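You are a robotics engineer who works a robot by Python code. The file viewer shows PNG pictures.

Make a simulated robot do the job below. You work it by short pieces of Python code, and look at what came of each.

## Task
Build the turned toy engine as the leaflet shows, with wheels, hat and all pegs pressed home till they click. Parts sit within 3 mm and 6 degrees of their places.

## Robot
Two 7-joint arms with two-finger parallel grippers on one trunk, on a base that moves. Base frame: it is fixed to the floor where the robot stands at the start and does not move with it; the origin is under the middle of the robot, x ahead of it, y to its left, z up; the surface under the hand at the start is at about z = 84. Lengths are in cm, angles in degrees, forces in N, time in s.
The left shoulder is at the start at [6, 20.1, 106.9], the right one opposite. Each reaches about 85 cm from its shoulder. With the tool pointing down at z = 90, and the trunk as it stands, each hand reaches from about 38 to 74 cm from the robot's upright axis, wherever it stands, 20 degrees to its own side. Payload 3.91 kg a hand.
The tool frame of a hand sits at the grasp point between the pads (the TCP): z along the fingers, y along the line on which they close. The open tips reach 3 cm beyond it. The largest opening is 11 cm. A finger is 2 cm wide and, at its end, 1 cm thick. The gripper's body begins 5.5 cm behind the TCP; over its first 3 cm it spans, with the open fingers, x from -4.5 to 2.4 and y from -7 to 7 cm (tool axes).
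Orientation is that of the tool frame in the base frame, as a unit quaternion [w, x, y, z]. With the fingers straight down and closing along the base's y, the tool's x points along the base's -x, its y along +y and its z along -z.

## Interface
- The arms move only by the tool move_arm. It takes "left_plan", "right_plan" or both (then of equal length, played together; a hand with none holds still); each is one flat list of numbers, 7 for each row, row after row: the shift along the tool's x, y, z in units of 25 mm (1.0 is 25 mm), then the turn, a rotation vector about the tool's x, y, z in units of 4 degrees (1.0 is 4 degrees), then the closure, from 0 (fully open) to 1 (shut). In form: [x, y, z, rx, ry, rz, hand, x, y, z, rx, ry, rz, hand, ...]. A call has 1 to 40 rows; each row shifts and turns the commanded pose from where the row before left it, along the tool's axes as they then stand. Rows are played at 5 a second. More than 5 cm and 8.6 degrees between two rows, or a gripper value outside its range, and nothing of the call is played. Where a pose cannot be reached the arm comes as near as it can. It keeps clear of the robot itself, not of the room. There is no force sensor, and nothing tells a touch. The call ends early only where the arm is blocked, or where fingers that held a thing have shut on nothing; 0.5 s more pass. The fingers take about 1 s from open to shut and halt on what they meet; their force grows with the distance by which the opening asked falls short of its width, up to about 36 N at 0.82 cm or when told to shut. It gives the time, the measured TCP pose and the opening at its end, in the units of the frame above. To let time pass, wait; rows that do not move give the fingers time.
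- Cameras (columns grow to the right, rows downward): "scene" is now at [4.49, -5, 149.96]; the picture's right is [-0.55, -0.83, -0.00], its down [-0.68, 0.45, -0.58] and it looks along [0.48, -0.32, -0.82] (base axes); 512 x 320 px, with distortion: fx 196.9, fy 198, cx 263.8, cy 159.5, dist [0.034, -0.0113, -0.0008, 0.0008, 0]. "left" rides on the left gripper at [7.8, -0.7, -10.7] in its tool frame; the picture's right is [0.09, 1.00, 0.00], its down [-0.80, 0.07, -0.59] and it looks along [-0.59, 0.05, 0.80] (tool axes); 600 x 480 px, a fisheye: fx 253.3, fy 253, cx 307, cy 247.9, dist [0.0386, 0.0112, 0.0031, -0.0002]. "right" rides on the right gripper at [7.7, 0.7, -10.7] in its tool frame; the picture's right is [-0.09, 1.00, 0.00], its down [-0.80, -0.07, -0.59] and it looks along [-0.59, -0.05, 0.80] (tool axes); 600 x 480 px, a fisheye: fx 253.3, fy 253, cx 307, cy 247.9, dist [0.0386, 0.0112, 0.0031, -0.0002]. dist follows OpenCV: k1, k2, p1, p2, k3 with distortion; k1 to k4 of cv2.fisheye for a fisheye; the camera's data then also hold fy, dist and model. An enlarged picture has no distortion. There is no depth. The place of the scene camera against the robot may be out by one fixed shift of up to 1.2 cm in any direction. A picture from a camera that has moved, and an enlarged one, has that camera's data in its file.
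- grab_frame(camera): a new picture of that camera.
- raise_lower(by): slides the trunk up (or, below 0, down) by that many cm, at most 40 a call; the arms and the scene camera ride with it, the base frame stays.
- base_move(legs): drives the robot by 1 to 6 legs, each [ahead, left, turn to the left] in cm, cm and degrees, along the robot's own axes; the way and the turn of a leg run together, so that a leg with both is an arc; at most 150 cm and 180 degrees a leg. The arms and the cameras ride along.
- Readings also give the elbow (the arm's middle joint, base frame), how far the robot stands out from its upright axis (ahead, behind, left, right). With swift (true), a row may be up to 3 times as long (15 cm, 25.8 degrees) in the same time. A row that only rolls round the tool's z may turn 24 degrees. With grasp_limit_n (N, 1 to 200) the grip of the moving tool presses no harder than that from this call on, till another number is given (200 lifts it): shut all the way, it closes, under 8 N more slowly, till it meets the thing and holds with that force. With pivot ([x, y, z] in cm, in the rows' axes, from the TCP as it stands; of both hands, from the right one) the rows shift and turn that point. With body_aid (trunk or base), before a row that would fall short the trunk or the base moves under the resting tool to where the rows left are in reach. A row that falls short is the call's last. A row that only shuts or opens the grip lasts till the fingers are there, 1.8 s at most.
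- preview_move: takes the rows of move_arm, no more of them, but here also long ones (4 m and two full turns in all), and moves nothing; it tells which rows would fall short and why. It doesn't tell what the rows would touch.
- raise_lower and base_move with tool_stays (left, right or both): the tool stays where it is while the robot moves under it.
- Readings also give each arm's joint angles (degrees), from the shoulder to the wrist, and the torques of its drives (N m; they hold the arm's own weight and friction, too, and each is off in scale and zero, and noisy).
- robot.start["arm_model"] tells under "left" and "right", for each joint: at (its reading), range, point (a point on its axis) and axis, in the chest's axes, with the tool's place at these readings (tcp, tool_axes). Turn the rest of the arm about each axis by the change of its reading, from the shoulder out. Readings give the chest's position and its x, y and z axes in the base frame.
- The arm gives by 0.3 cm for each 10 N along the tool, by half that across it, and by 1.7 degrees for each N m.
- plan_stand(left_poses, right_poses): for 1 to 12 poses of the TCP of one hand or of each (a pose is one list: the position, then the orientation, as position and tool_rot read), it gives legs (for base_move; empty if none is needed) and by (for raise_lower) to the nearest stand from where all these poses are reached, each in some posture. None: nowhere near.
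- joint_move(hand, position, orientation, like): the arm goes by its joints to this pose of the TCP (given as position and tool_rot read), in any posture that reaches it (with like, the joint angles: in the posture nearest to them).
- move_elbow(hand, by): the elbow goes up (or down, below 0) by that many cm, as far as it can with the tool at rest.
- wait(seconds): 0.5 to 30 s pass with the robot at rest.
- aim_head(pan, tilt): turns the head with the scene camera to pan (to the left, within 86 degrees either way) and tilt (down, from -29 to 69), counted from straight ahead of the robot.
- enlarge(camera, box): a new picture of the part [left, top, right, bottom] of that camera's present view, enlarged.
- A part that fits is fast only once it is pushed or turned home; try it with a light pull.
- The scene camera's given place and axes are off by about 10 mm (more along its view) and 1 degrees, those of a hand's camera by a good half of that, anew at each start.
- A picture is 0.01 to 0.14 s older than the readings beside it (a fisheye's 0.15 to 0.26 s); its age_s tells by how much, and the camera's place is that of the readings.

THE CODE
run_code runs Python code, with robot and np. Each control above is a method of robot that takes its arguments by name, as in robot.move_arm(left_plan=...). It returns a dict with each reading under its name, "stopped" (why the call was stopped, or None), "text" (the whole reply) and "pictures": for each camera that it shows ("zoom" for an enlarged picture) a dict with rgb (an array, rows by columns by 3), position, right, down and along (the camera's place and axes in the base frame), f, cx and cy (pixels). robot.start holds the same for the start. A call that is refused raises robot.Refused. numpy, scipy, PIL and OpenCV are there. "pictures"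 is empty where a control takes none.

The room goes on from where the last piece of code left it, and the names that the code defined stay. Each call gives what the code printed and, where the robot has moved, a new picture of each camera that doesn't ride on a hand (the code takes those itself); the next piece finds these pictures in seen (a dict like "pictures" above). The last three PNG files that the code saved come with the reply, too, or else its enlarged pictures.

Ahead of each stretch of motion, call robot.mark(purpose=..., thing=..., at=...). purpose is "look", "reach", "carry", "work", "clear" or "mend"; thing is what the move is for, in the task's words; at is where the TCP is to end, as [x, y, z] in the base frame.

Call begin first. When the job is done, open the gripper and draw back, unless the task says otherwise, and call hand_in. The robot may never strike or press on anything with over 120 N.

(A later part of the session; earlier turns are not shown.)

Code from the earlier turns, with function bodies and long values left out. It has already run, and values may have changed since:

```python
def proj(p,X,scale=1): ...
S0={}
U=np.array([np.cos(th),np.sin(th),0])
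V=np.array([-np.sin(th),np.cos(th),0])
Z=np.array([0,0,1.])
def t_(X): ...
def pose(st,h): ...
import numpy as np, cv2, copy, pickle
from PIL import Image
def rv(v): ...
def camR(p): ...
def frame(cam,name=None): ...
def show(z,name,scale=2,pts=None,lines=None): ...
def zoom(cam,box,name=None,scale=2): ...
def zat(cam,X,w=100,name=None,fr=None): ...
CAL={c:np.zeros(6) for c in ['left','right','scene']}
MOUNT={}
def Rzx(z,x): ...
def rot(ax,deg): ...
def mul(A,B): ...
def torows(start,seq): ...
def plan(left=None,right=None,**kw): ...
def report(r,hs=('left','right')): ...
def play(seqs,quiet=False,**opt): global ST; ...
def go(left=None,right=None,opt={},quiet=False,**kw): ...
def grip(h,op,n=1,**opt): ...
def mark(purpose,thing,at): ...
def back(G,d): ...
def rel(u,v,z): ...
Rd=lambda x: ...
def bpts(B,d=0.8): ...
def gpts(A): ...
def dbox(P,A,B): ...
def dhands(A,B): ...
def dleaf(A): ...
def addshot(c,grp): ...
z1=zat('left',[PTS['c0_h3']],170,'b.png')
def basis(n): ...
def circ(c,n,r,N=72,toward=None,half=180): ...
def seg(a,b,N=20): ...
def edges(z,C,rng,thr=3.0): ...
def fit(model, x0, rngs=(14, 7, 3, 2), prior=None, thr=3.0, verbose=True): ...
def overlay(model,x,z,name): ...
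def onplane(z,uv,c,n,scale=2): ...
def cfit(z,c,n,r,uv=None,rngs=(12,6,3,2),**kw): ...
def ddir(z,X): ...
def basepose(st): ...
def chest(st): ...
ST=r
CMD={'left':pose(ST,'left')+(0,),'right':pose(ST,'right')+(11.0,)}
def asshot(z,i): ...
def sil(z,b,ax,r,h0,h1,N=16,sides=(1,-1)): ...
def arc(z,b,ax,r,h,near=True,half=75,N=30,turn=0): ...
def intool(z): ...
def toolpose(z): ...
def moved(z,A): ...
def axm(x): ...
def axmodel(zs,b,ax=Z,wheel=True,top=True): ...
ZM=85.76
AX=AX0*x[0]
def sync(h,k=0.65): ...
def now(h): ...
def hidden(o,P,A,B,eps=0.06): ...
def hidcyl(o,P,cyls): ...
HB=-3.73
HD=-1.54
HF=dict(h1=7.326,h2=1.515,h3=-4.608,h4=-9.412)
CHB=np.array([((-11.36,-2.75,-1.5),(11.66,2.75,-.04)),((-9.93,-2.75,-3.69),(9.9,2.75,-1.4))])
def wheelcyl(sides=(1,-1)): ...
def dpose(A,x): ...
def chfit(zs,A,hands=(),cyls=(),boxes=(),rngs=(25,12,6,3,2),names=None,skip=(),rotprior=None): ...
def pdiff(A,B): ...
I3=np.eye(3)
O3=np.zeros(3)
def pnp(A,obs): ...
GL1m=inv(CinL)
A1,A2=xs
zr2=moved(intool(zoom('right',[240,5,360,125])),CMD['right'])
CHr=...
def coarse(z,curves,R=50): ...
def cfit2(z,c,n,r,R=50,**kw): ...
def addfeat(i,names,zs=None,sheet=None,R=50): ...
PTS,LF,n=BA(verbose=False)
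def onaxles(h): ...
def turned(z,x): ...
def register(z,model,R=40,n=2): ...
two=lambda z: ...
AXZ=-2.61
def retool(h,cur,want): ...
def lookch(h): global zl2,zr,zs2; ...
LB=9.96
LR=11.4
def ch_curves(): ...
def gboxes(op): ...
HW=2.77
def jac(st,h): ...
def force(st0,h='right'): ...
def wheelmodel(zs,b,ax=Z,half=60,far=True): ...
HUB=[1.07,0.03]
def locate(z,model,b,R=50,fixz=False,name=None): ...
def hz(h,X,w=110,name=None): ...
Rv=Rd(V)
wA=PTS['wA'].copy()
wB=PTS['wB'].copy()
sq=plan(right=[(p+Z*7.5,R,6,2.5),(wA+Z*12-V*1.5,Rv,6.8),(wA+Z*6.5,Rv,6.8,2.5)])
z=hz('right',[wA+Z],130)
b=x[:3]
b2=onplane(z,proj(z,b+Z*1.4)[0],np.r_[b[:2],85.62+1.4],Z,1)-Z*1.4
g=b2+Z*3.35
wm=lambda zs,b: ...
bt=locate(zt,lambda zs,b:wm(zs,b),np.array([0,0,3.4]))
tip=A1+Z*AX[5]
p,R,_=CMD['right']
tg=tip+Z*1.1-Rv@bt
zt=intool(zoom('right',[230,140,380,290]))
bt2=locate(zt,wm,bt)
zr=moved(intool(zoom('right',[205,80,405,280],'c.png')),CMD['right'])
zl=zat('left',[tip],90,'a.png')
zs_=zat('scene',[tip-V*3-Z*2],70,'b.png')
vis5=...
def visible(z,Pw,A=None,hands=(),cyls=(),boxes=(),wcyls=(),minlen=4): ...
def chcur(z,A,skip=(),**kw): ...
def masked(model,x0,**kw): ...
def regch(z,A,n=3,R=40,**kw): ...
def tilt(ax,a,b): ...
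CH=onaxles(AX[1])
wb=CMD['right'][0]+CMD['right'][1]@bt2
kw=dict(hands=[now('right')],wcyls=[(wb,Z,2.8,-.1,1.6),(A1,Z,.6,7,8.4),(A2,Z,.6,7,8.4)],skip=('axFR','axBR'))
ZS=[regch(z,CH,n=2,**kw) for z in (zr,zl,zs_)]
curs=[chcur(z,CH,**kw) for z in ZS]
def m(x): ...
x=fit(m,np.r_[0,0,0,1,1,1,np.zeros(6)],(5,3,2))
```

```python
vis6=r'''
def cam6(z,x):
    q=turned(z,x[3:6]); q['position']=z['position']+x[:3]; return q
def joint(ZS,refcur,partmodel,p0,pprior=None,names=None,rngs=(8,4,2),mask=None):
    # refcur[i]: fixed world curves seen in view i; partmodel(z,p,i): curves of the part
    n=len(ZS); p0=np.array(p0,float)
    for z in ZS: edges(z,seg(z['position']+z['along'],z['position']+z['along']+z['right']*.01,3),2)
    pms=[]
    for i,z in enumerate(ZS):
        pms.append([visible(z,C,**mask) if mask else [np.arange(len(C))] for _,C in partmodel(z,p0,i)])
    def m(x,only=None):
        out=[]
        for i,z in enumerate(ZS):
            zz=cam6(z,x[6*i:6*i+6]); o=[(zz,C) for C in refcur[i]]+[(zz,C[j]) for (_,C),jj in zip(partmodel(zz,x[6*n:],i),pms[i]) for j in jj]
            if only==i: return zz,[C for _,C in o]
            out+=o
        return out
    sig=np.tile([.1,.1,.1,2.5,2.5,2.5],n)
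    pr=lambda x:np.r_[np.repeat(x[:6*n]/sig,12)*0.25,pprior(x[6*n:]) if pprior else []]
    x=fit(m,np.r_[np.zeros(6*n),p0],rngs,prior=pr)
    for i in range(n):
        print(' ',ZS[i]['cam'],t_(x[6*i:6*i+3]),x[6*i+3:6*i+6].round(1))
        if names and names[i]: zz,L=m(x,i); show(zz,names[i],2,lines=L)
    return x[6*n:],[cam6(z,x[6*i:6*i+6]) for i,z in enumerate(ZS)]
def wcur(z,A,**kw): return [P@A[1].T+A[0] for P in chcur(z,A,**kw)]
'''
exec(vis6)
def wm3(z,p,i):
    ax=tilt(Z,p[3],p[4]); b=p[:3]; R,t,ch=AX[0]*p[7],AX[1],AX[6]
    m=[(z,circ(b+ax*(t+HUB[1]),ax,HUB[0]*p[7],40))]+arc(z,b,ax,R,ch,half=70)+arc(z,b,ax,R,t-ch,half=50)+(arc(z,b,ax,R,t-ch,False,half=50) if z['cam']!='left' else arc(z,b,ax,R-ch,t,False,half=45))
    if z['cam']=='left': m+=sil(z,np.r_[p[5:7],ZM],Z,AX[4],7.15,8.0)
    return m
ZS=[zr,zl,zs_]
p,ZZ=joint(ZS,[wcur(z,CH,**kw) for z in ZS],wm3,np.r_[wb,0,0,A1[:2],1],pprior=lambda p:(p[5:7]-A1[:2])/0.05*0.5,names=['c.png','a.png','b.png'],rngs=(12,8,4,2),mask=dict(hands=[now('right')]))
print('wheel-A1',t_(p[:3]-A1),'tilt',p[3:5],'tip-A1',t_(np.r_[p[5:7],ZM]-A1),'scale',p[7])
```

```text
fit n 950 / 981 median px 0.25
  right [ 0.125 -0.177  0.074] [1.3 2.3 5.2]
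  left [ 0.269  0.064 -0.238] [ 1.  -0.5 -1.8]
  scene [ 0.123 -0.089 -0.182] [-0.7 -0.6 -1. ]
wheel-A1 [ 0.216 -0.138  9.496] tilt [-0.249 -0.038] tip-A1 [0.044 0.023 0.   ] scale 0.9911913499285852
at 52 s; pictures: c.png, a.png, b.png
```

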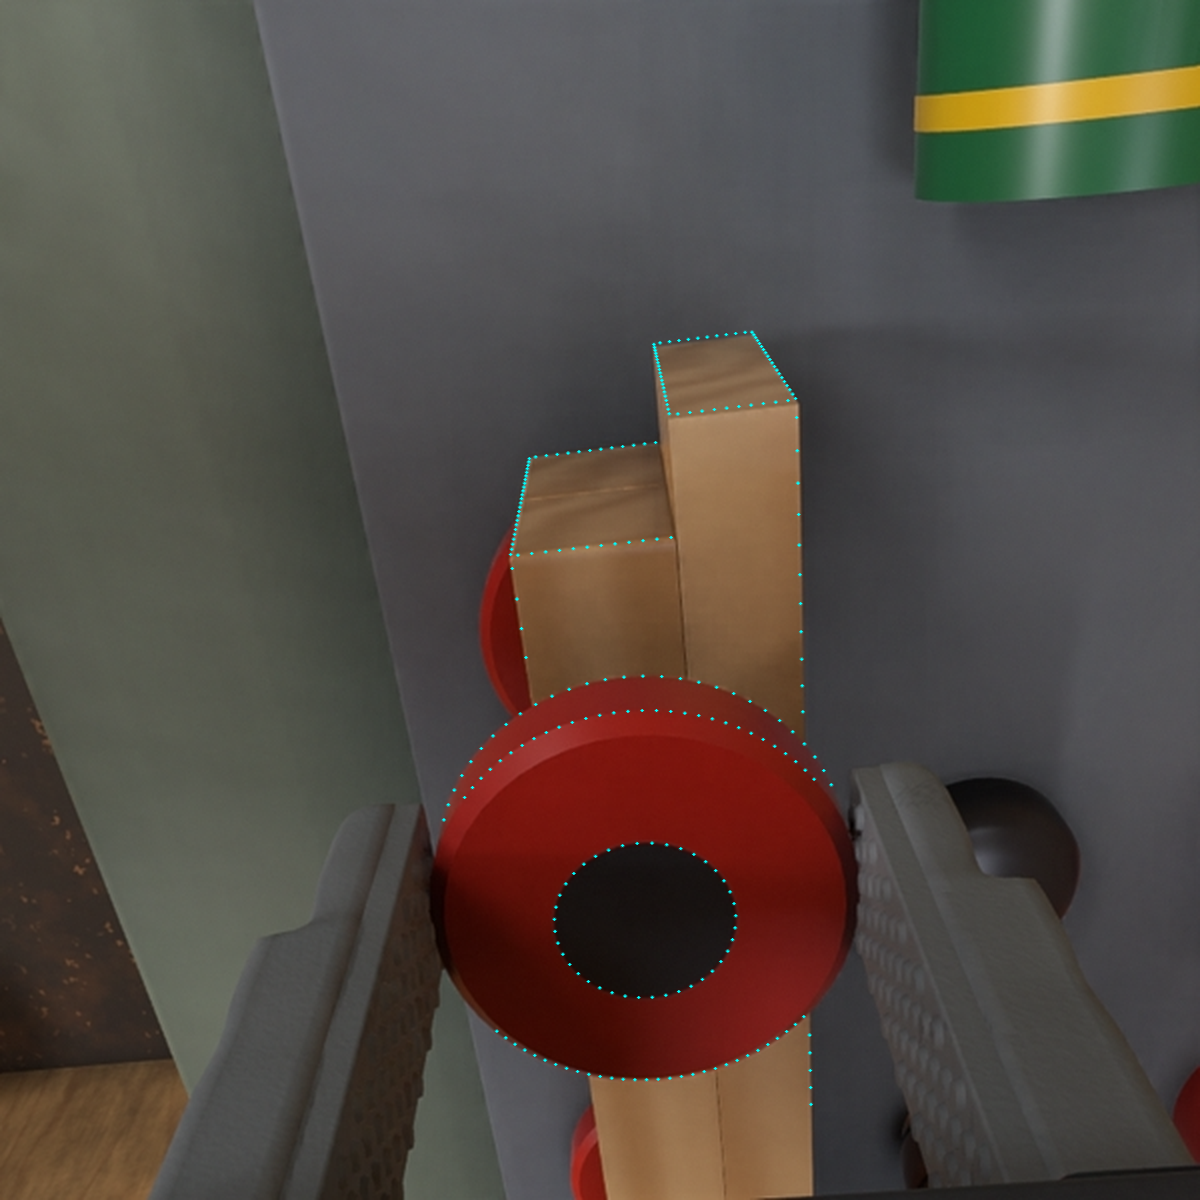

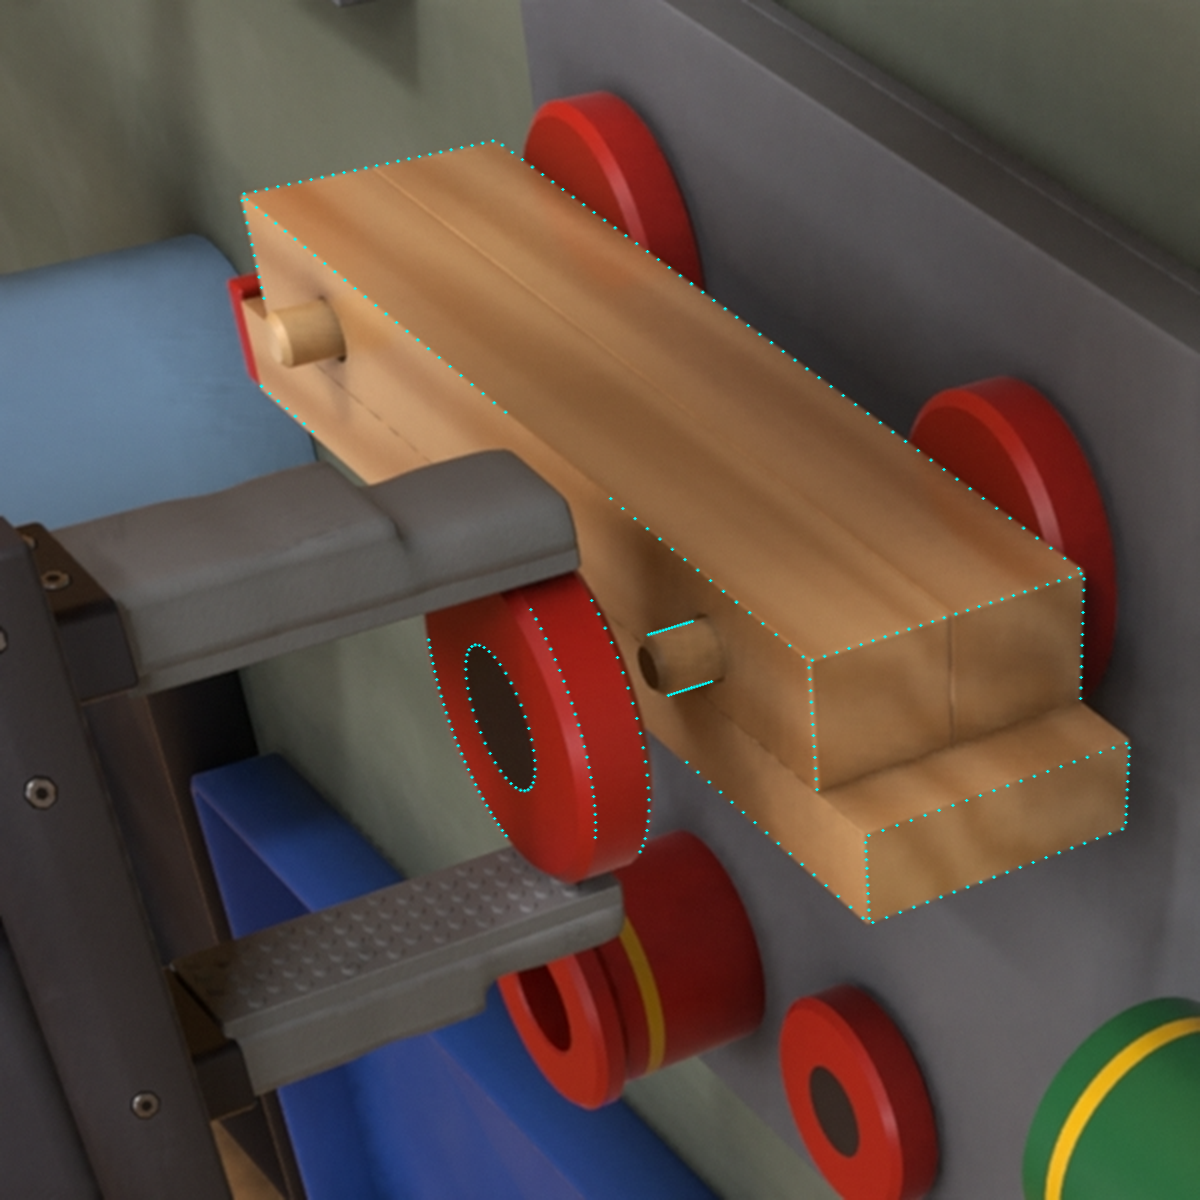

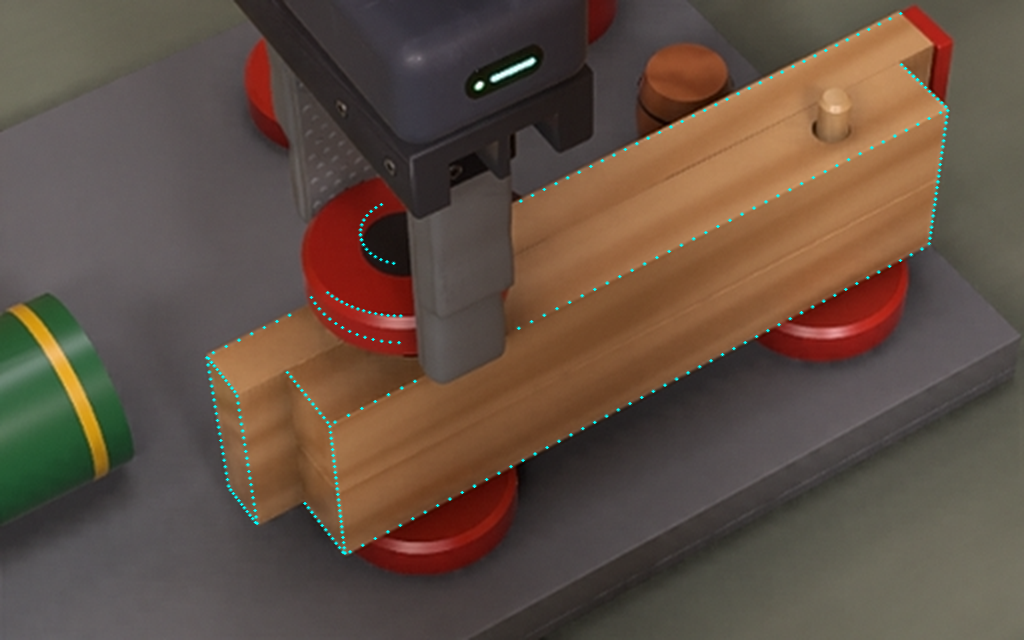

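```python
f=PTS['c0_h1']-PTS['c0_h4']; f/=np.linalg.norm(f)
o=PTS['c0_h2']+f*(((PTS['c0_axF']+PTS['c0_axR'])/2-PTS['c0_h2'])@f); CH0=(o,Rzx(Z,f))
def handof(z,op):
    t,R=MOUNT[z['cam']]; c=CAL[z['cam']]; Rt=camR(z)@(R@rv(c[3:])).T; return z['position']-Rt@(t+R@c[:3]),Rt,op
v0=[asshot(S0['ch_s'],0),asshot(S0['ch_l'],1),asshot(S0['ch_r'],2),asshot(z1,3)]
views=[(v0[0],CH0,dict(hands=[handof(v0[1],11)])),(v0[1],CH0,dict(hands=[handof(v0[1],11)])),(v0[2],CH0,{}),(v0[3],CH0,{}),(zr2,CHr,dict(hands=[mul(CHr,GL1m)+(5.6,)]))]+[(z,CH,kw) for z in ZZ]
def setdims(d):
    global LB,LR,HD,HB,AXZ,HW
    LB,LR,HD,HB,AXZ,HW=d[:6]
    for k,v in zip(['h1','h2','h3','h4'],d[6:10]): HF[k]=v
d0=np.array([LB,LR,HD,HB,AXZ,HW]+[HF[k] for k in ['h1','h2','h3','h4']])
sel=[]
for z,A,k_ in views:
    k_=dict(k_); sk=k_.pop('skip',()); oo=(z['position']-A[0])@A[1]; s=[]; edges(z,seg(A[0],A[0]+U,3),2)
    for k,(P,ns) in ch_curves().items():
        dd=oo-P.mean(0); dd/=np.linalg.norm(dd)
        if k in sk or max(n_@dd for n_ in ns)<0.12: continue
        s+=[(k,i) for i in visible(z,P@A[1].T+A[0],A,**k_)]
    sel.append(s)
def m(x):
    setdims(x[:10]); C=ch_curves(); out=[]
    for j,((z,A,_),s) in enumerate(zip(views,sel)):
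        B=dpose(A,x[10+6*j:16+6*j]); out+=[(z,C[k][0][i]@B[1].T+B[0]) for k,i in s]
    return out
x=fit(m,np.r_[d0,np.zeros(6*len(views))],(5,2),prior=lambda x:x[10:]/np.tile([.2]*3+[.004]*3,len(views))); setdims(x[:10]); print(d0,x[:10])
CH=onaxles(AX[1])
def wm3(z,p,i):
    ax=tilt(Z,p[3],p[4]); b=p[:3]; R,t,ch=AX[0]*p[7],AX[1],AX[6]
    m=[(z,circ(b+ax*(t+HUB[1]),ax,HUB[0]*p[7],40))]+arc(z,b,ax,R,ch,half=70,N=40)+(arc(z,b,ax,R,t-ch,False,half=70) if z['cam']!='left' else arc(z,b,ax,R-ch,t,False,half=45))
    if z['cam']=='left': m+=sil(z,np.r_[p[5:7],ZM],Z,AX[4],7.15,8.0)
    return m
for d_ in (np.zeros(3),-U*0.1-Z*0.1):
    p,ZZ=joint(ZS,[wcur(z,CH,**kw) for z in ZS],wm3,np.r_[wb+d_,0,0,A1[:2],1],pprior=lambda p:(p[5:7]-A1[:2])/0.05*0.5,names=[None,None,'b.png'],rngs=(14,8,4,2),mask=dict(hands=[now('right')]))
    print('wheel-A1',t_(p[:3]-A1),'tilt',p[3:5],'tip-A1',t_(np.r_[p[5:7],ZM]-A1),'scale',p[7],'kin',t_(wb-A1))
```

```text
fit n 2238 / 2244 median px 0.13
[ 9.96  11.4   -1.54  -3.73  -2.61   2.77   7.326  1.515 -4.608 -9.412] [ 9.975 11.376 -1.605 -3.777 -2.551  2.805  7.329  1.526 -4.575 -9.378]
fit n 903 / 940 median px 0.21
  right [ 0.034 -0.148  0.255] [1.9 2.7 3.1]
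  left [0.007 0.138 0.132] [ 0.6  4.5 -1.3]
  scene [ 0.097 -0.142  0.021] [-2.9 -0.5 -0.8]
wheel-A1 [ 0.123 -0.154  9.588] tilt [-0.083 -0.224] tip-A1 [-0.049 -0.011  0.   ] scale 0.9989067784240074 kin [ 0.047 -0.056  9.306]
fit n 901 / 938 median px 0.21
  right [ 0.034 -0.149  0.254] [1.9 2.7 3.1]
  left [0.008 0.138 0.129] [ 0.6  4.4 -1.3]
  scene [ 0.099 -0.143  0.024] [-2.9 -0.5 -0.8]
wheel-A1 [ 0.122 -0.154  9.588] tilt [-0.074 -0.237] tip-A1 [-0.049 -0.011  0.   ] scale 0.9987516122778448 kin [ 0.047 -0.056  9.306]
at 52 s; pictures: b.png
```

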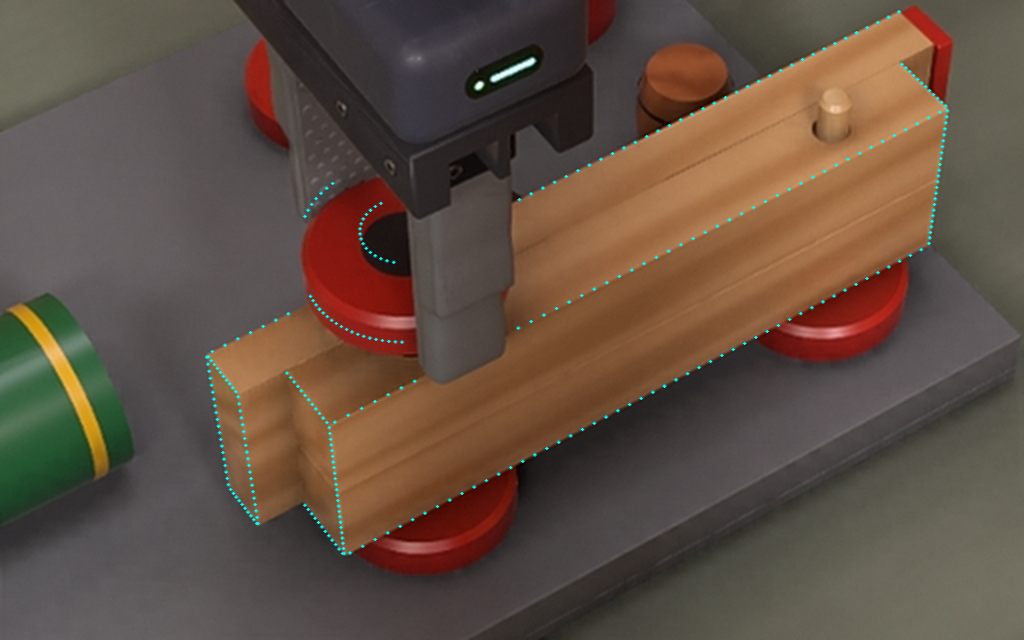

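```python
print([z['age_s'] for z in ZS])
def settle():
    global ST
    ST=robot.wait(seconds=0.5)
settle(); report(ST); sync('right',0.4)
zr=moved(intool(zoom('right',[205,80,405,280])),CMD['right']); zl=zat('left',[tip],90); zs_=zat('scene',[tip-V*3-Z*2],70); ZS=[zr,zl,zs_]; print([z['age_s'] for z in ZS])
p,ZZ=joint(ZS,[wcur(z,CH,**kw) for z in ZS],wm3,np.r_[wb,0,0,A1[:2],1],pprior=lambda p:(p[5:7]-A1[:2])/0.05*0.5,names=[None,'a.png','b.png'],rngs=(14,8,4,2),mask=dict(hands=[now('right')]))
print('wheel-A1',t_(p[:3]-A1),'tilt',p[3:5],'tip-A1',t_(np.r_[p[5:7],ZM]-A1),'scale',p[7],'kin',t_(wb-A1))
```

```text
[0.228, 0.221, 0.031]
left at [ 32.027 -38.011 109.13 ] err(uvz) [0.052 0.06  0.065] rot [0.008 0.034 0.008] open 7.59 j [71.8, 21.2, 97.4, 131.3, -9.4, 19.0, 33.8]
right at [ 43.649 -68.917  98.24 ] err(uvz) [-0.013 -0.042 -0.05 ] rot [-0.076 -0.023  0.071] open 5.07 j [-3.5, 28.1, -7.0, 94.4, -20.0, 58.3, 97.6]
[0.238, 0.231, 0.041]
fit n 934 / 939 median px 0.2
  right [-0.025 -0.091 -0.118] [2.3 1.3 2. ]
  left [0.016 0.138 0.152] [ 0.4  5.  -1.3]
  scene [ 0.108 -0.101  0.01 ] [-2.7  0.  -0.8]
wheel-A1 [ 0.058 -0.095  9.222] tilt [ 0.044 -0.259] tip-A1 [-0.052 -0.01   0.   ] scale 0.9988131805034364 kin [ 0.047 -0.056  9.306]
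at 52 s; pictures: scene, a.png, b.png
```

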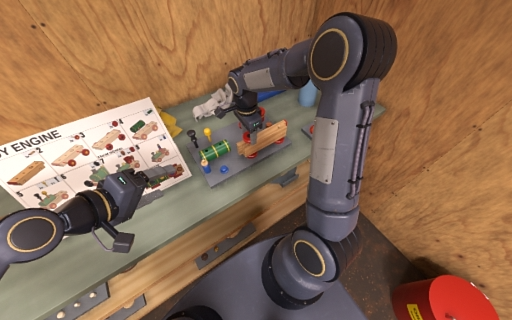

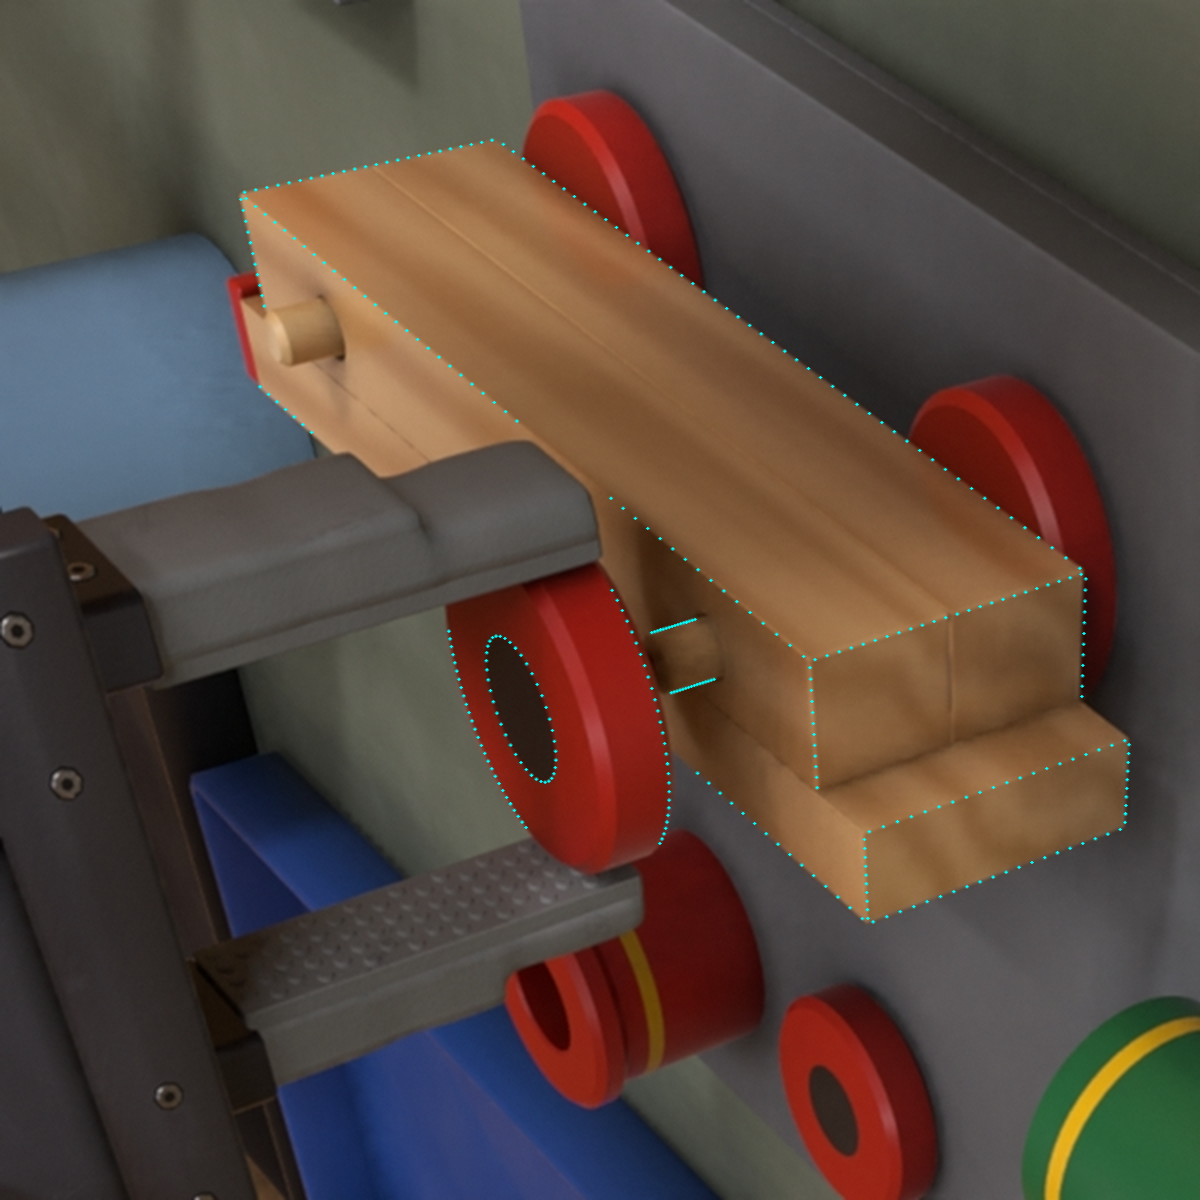

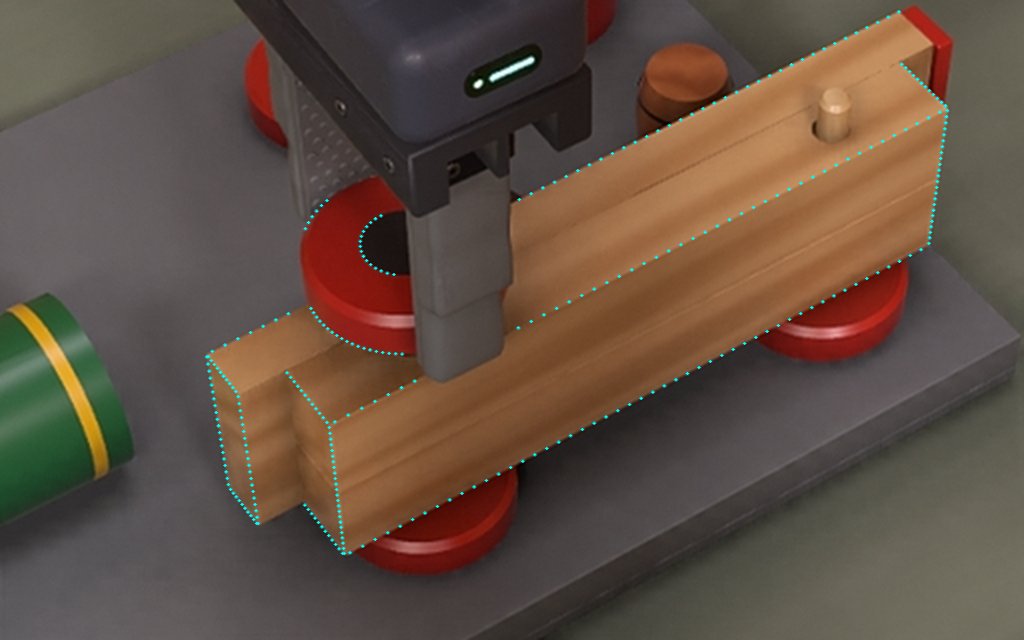

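```python
def go(left=None,right=None,opt={},quiet=False,hold=2,**kw):
    sq=plan(left,right,**kw); return play({h:s+[s[-1]]*hold for h,s in sq.items()},quiet=quiet,**opt)
P0=p[:3].copy(); TIP=np.r_[p[5:7],ZM]; q,R,_=CMD['right']; base=q+TIP-P0   # TCP with the wheel's underside at board level
st0=ST; mark('work','wheel',base+Z*7.1)
go(right=[(base+Z*8.6,R,0,0.35),(base+Z*7.2,R,0,0.3)],smooth=1); print('F',force(st0))
def lookwheel(A,h0,box=[205,80,405,280]):
    global ZS,ZZ
    wb=A+Z*h0; hand=(wb-CMD['right'][1]@bt2,CMD['right'][1],ST['right_opening'])
    kw=dict(hands=[hand],wcyls=[(wb,Z,2.8,-.1,1.6),(A1,Z,2.8,7,8.7),(A2,Z,.6,7,8.4)],skip=('axFR','axBR'))
    ZS=[moved(intool(zoom('right',box)),hand),zat('left',[A1+Z*8.2],90),zat('scene',[A1+Z*6.2-V*4],70)]
    p,ZZ=joint(ZS,[wcur(z,CH,**kw) for z in ZS],lambda z,p,i:wm3(z,np.r_[p,0,0,1],i)[:3],np.r_[wb,0,0],names=[None,'a.png',None],rngs=(18,8,4,2),mask=dict(hands=[hand]))
    print('wheel',t_(p[:3]-A),'tilt',p[3:5],'in tool',locate(intool(zoom('right',[230,140,380,290])),wm,bt2)); return p
p=lookwheel(A1,(pose(ST,'right')[0]-base)[2])
```

```text
right at [ 43.581 -68.852  96.24 ] err(uvz) [ 0.01  -0.056 -0.039] rot [ 0.05  -0.097  0.042] open 5.07 j [-3.0, 29.6, -7.4, 96.0, -20.3, 55.1, 97.8]
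F [1.2 0.2 1.2]
fit n 847 / 852 median px 0.24
  right [-0.089 -0.1    0.165] [2.4 2.4 2. ]
  left [0.032 0.143 0.153] [ 0.7  5.  -0.9]
  scene [ 0.128 -0.089  0.028] [-2.8  0.1 -0.4]
fit n 100 / 100 median px 0.43
wheel [-0.052 -0.049  7.339] tilt [-0.079 -0.202] in tool [-0.296 -0.002  3.247]
at 54 s; pictures: scene, a.png
```

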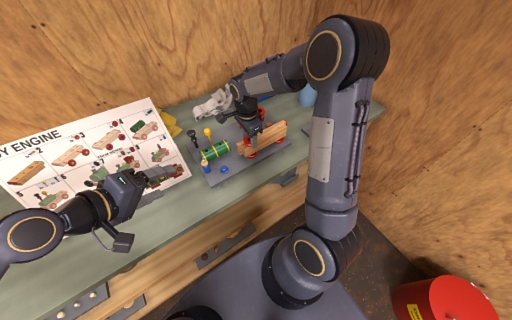

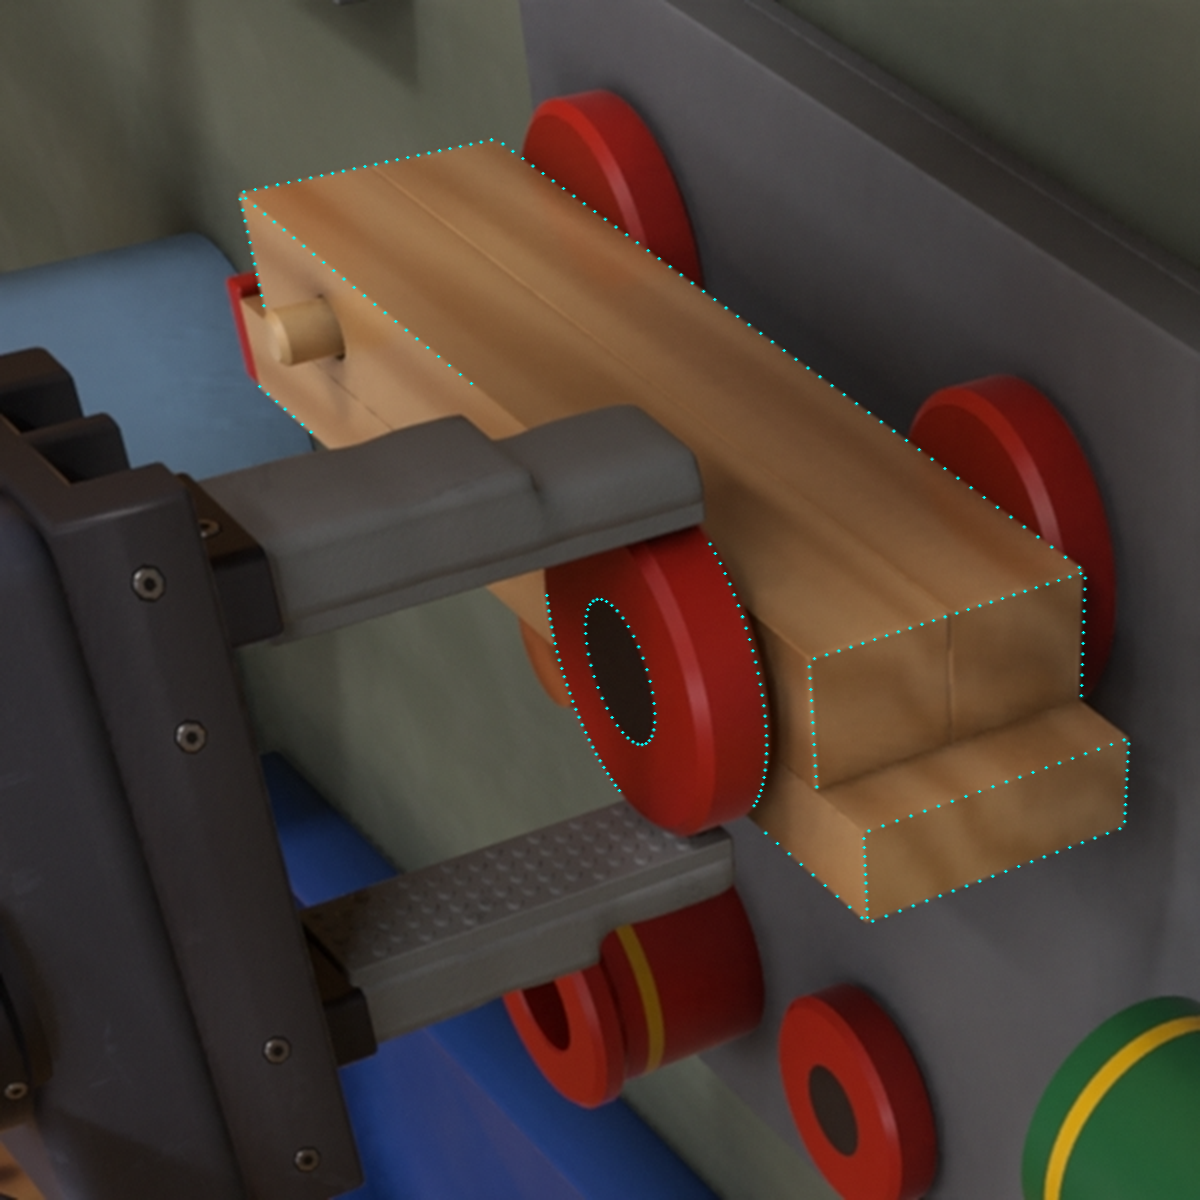

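```python
go(right=[(base+Z*6.3,R,0,0.2)],smooth=1); print('F',force(st0),'read h',(pose(ST,'right')[0]-base)[2],(toolpose(frame('right'))[0]-base)[2])
p=lookwheel(A1,7.15)
```

```text
right at [ 43.581 -68.893  96.26 ] err(uvz) [ 0.01  -0.097  0.881] rot [-0.161 -0.368  0.043] open 5.07 j [-3.1, 29.9, -7.6, 96.0, -20.4, 54.6, 98.0]
F [ 0.4 -2.1 21.2] read h 7.181304218083099 7.180670390822257
fit n 844 / 852 median px 0.24
  right [-0.068 -0.089  0.043] [1.3 3.5 6.5]
  left [0.13  0.161 0.206] [2.3 3.4 0.9]
  scene [ 0.146 -0.12   0.057] [-3.1 -0.2  1.2]
fit n 100 / 100 median px 0.42
wheel [-0.006 -0.057  7.222] tilt [-0.234 -0.121] in tool [-0.298  0.     3.243]
at 56 s; pictures: scene, a.png
```

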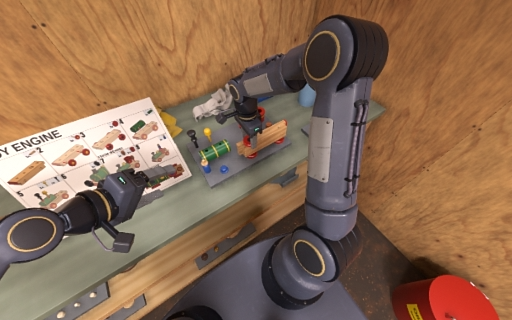

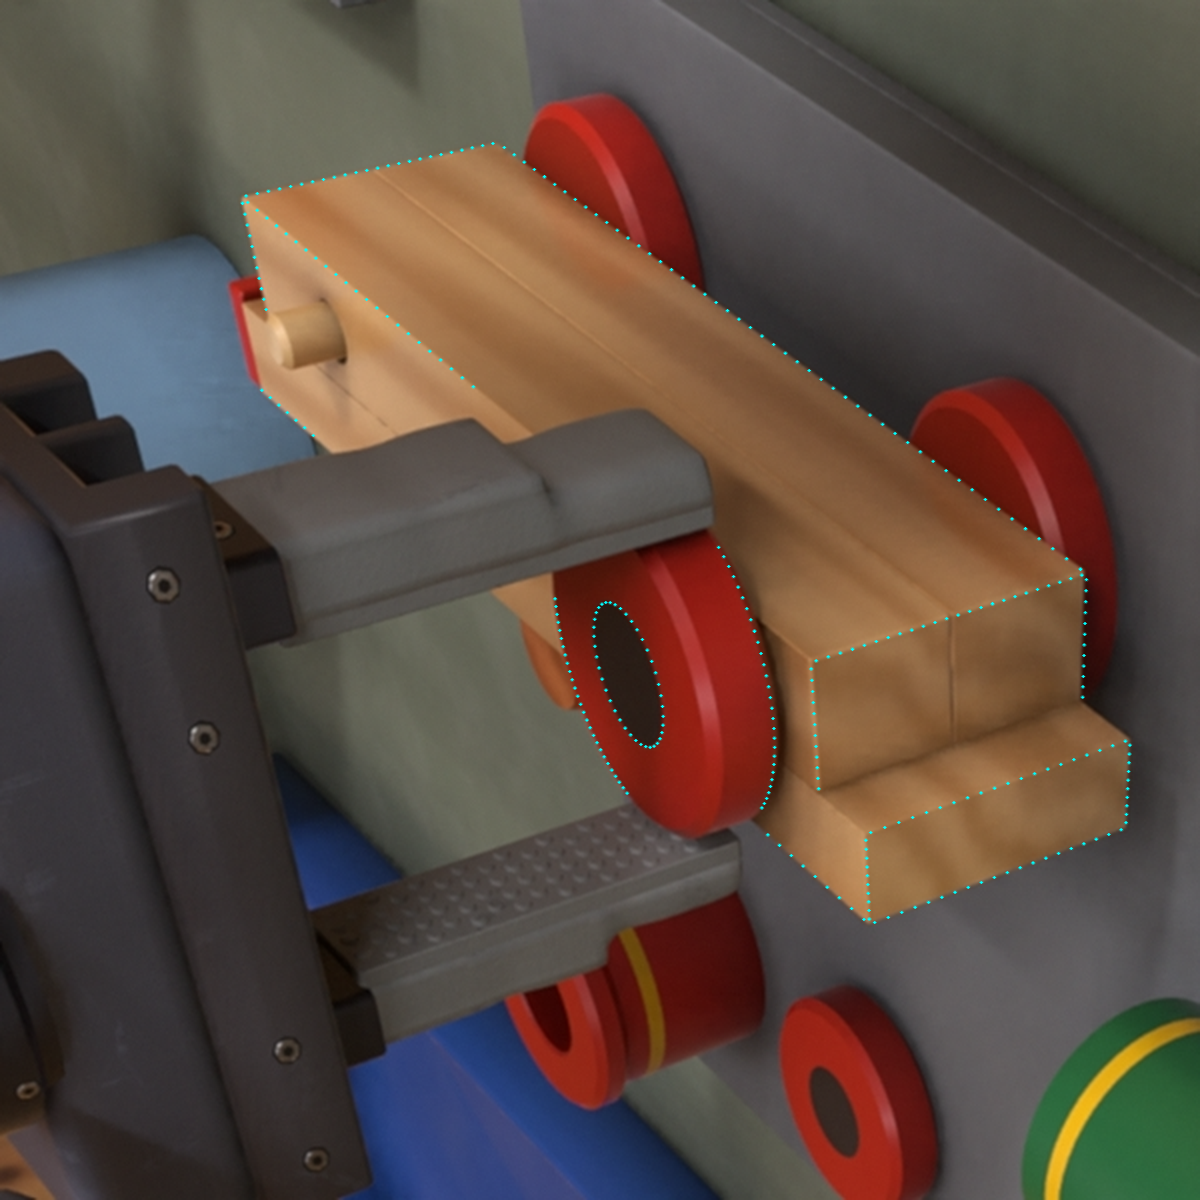

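```python
zl_press=ZS[1]
go(right=[(base+Z*6.9,R,0,0.3)],smooth=1,hold=0); h=(pose(ST,'right')[0]-base)[2]; print('F',force(st0),'read h',h)
if h<7.45:
    print('commands carry over'); go(right=[(base+Z*7.8,R,0,0.3)],smooth=1); h=(pose(ST,'right')[0]-base)[2]; print('F',force(st0),'read h',h)
else:
    print('calls start from the actual pose'); CMD['right']=(base+Z*7.8,R,0); settle()
zl_pull=zat('left',[A1+Z*8.2],90)
Image.fromarray(np.hstack([zl_press['rgb'],zl_pull['rgb']])).save('a.png')
```

```text
right at [ 43.608 -68.876  96.27 ] err(uvz) [ 0.037 -0.08   0.291] rot [-0.131  0.044  0.042] open 5.07 j [-3.2, 29.8, -7.6, 95.9, -20.4, 54.9, 98.1]
F [-0.1 -1.5  6.5] read h 7.19130421808309
commands carry over
right at [ 43.421 -68.789  96.85 ] err(uvz) [-0.15   0.007 -0.029] rot [ 0.281  0.013 -0.119] open 5.07 j [-3.2, 29.3, -7.5, 95.6, -19.8, 55.9, 97.8]
F [ 0.5 -0.5 -2.1] read h 7.771304218083088
at 58 s; pictures: scene, a.png
```

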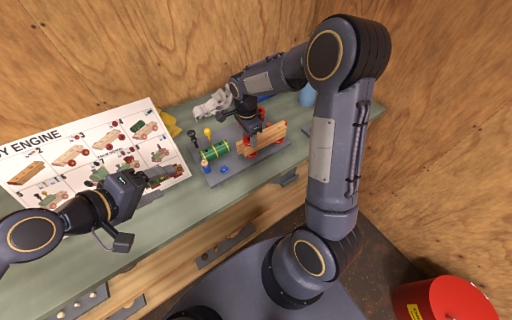

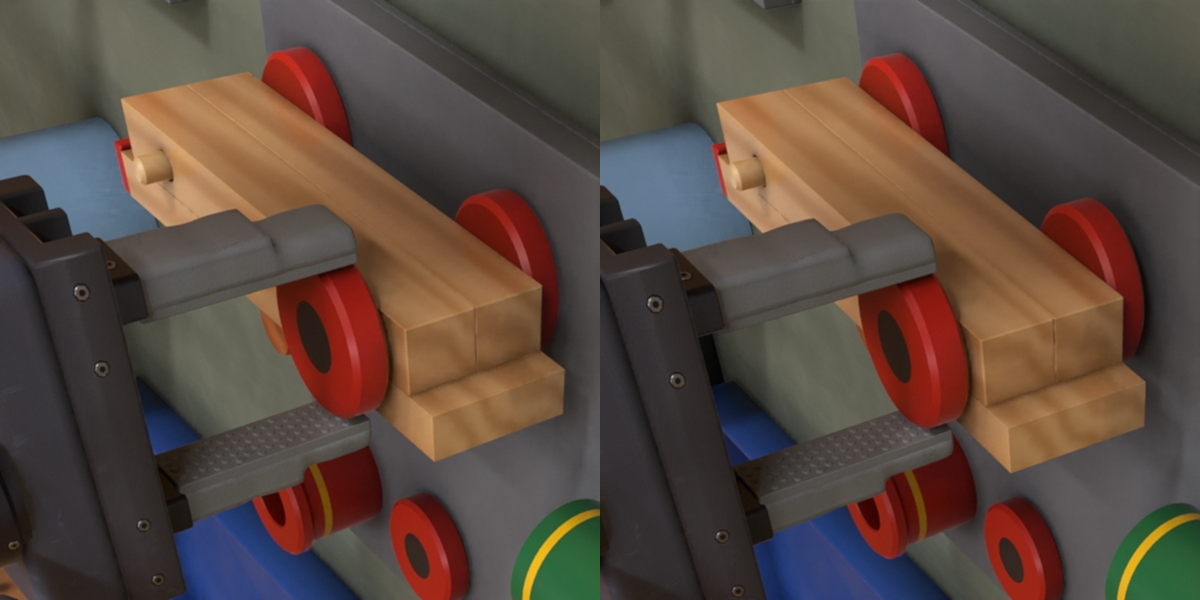

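```python
go(right=[(base+Z*7.17,R,0,0.35)],smooth=1,hold=0)
mark('clear','wheel',base+Z*11); grip('right',6.6); sync('right',0.4); q,R,_=CMD['right']
mark('reach','wheel',wB+Z*3.3)
go(right=[(q+Z*3.8,R,6.6,2.5),(np.r_[wB[:2],q[2]+3]-U*2,Rv,6.6),(wB+Z*6.3,Rv,6.6,2.5)],smooth=2); sync('right',0.4)
z=hz('right',[wB+Z],130); b=locate(z,wheelmodel,wB,name='a.png'); print(t_(b),t_(wB))
zl=zat('left',[A1+Z*6.2-V*3],90,'b.png')
```

```text
right at [ 43.661 -68.76   96.27 ] err(uvz) [0.09  0.036 0.021] rot [ 0.191  0.083 -0.531] open 5.07 j [-3.2, 29.8, -7.7, 95.8, -19.9, 55.1, 98.1]
right at [ 43.545 -68.871  96.16 ] err(uvz) [-0.026 -0.075 -0.089] rot [ 0.191  0.083 -0.531] open 6.56 j [-3.2, 29.8, -7.7, 95.9, -19.9, 55.0, 98.1]
right at [ 58.523 -74.835  92.04 ] err(uvz) [-0.071 -0.08  -0.02 ] rot [ 0.271 -0.212 -0.381] open 6.56 j [5.8, 55.8, -7.3, 52.4, -14.5, 68.9, 85.2]
fit n 100 / 100 median px 0.15
[ 58.715 -74.819  85.895] [ 58.594 -74.755  85.76 ]
at 62 s; pictures: scene, a.png, b.png
```

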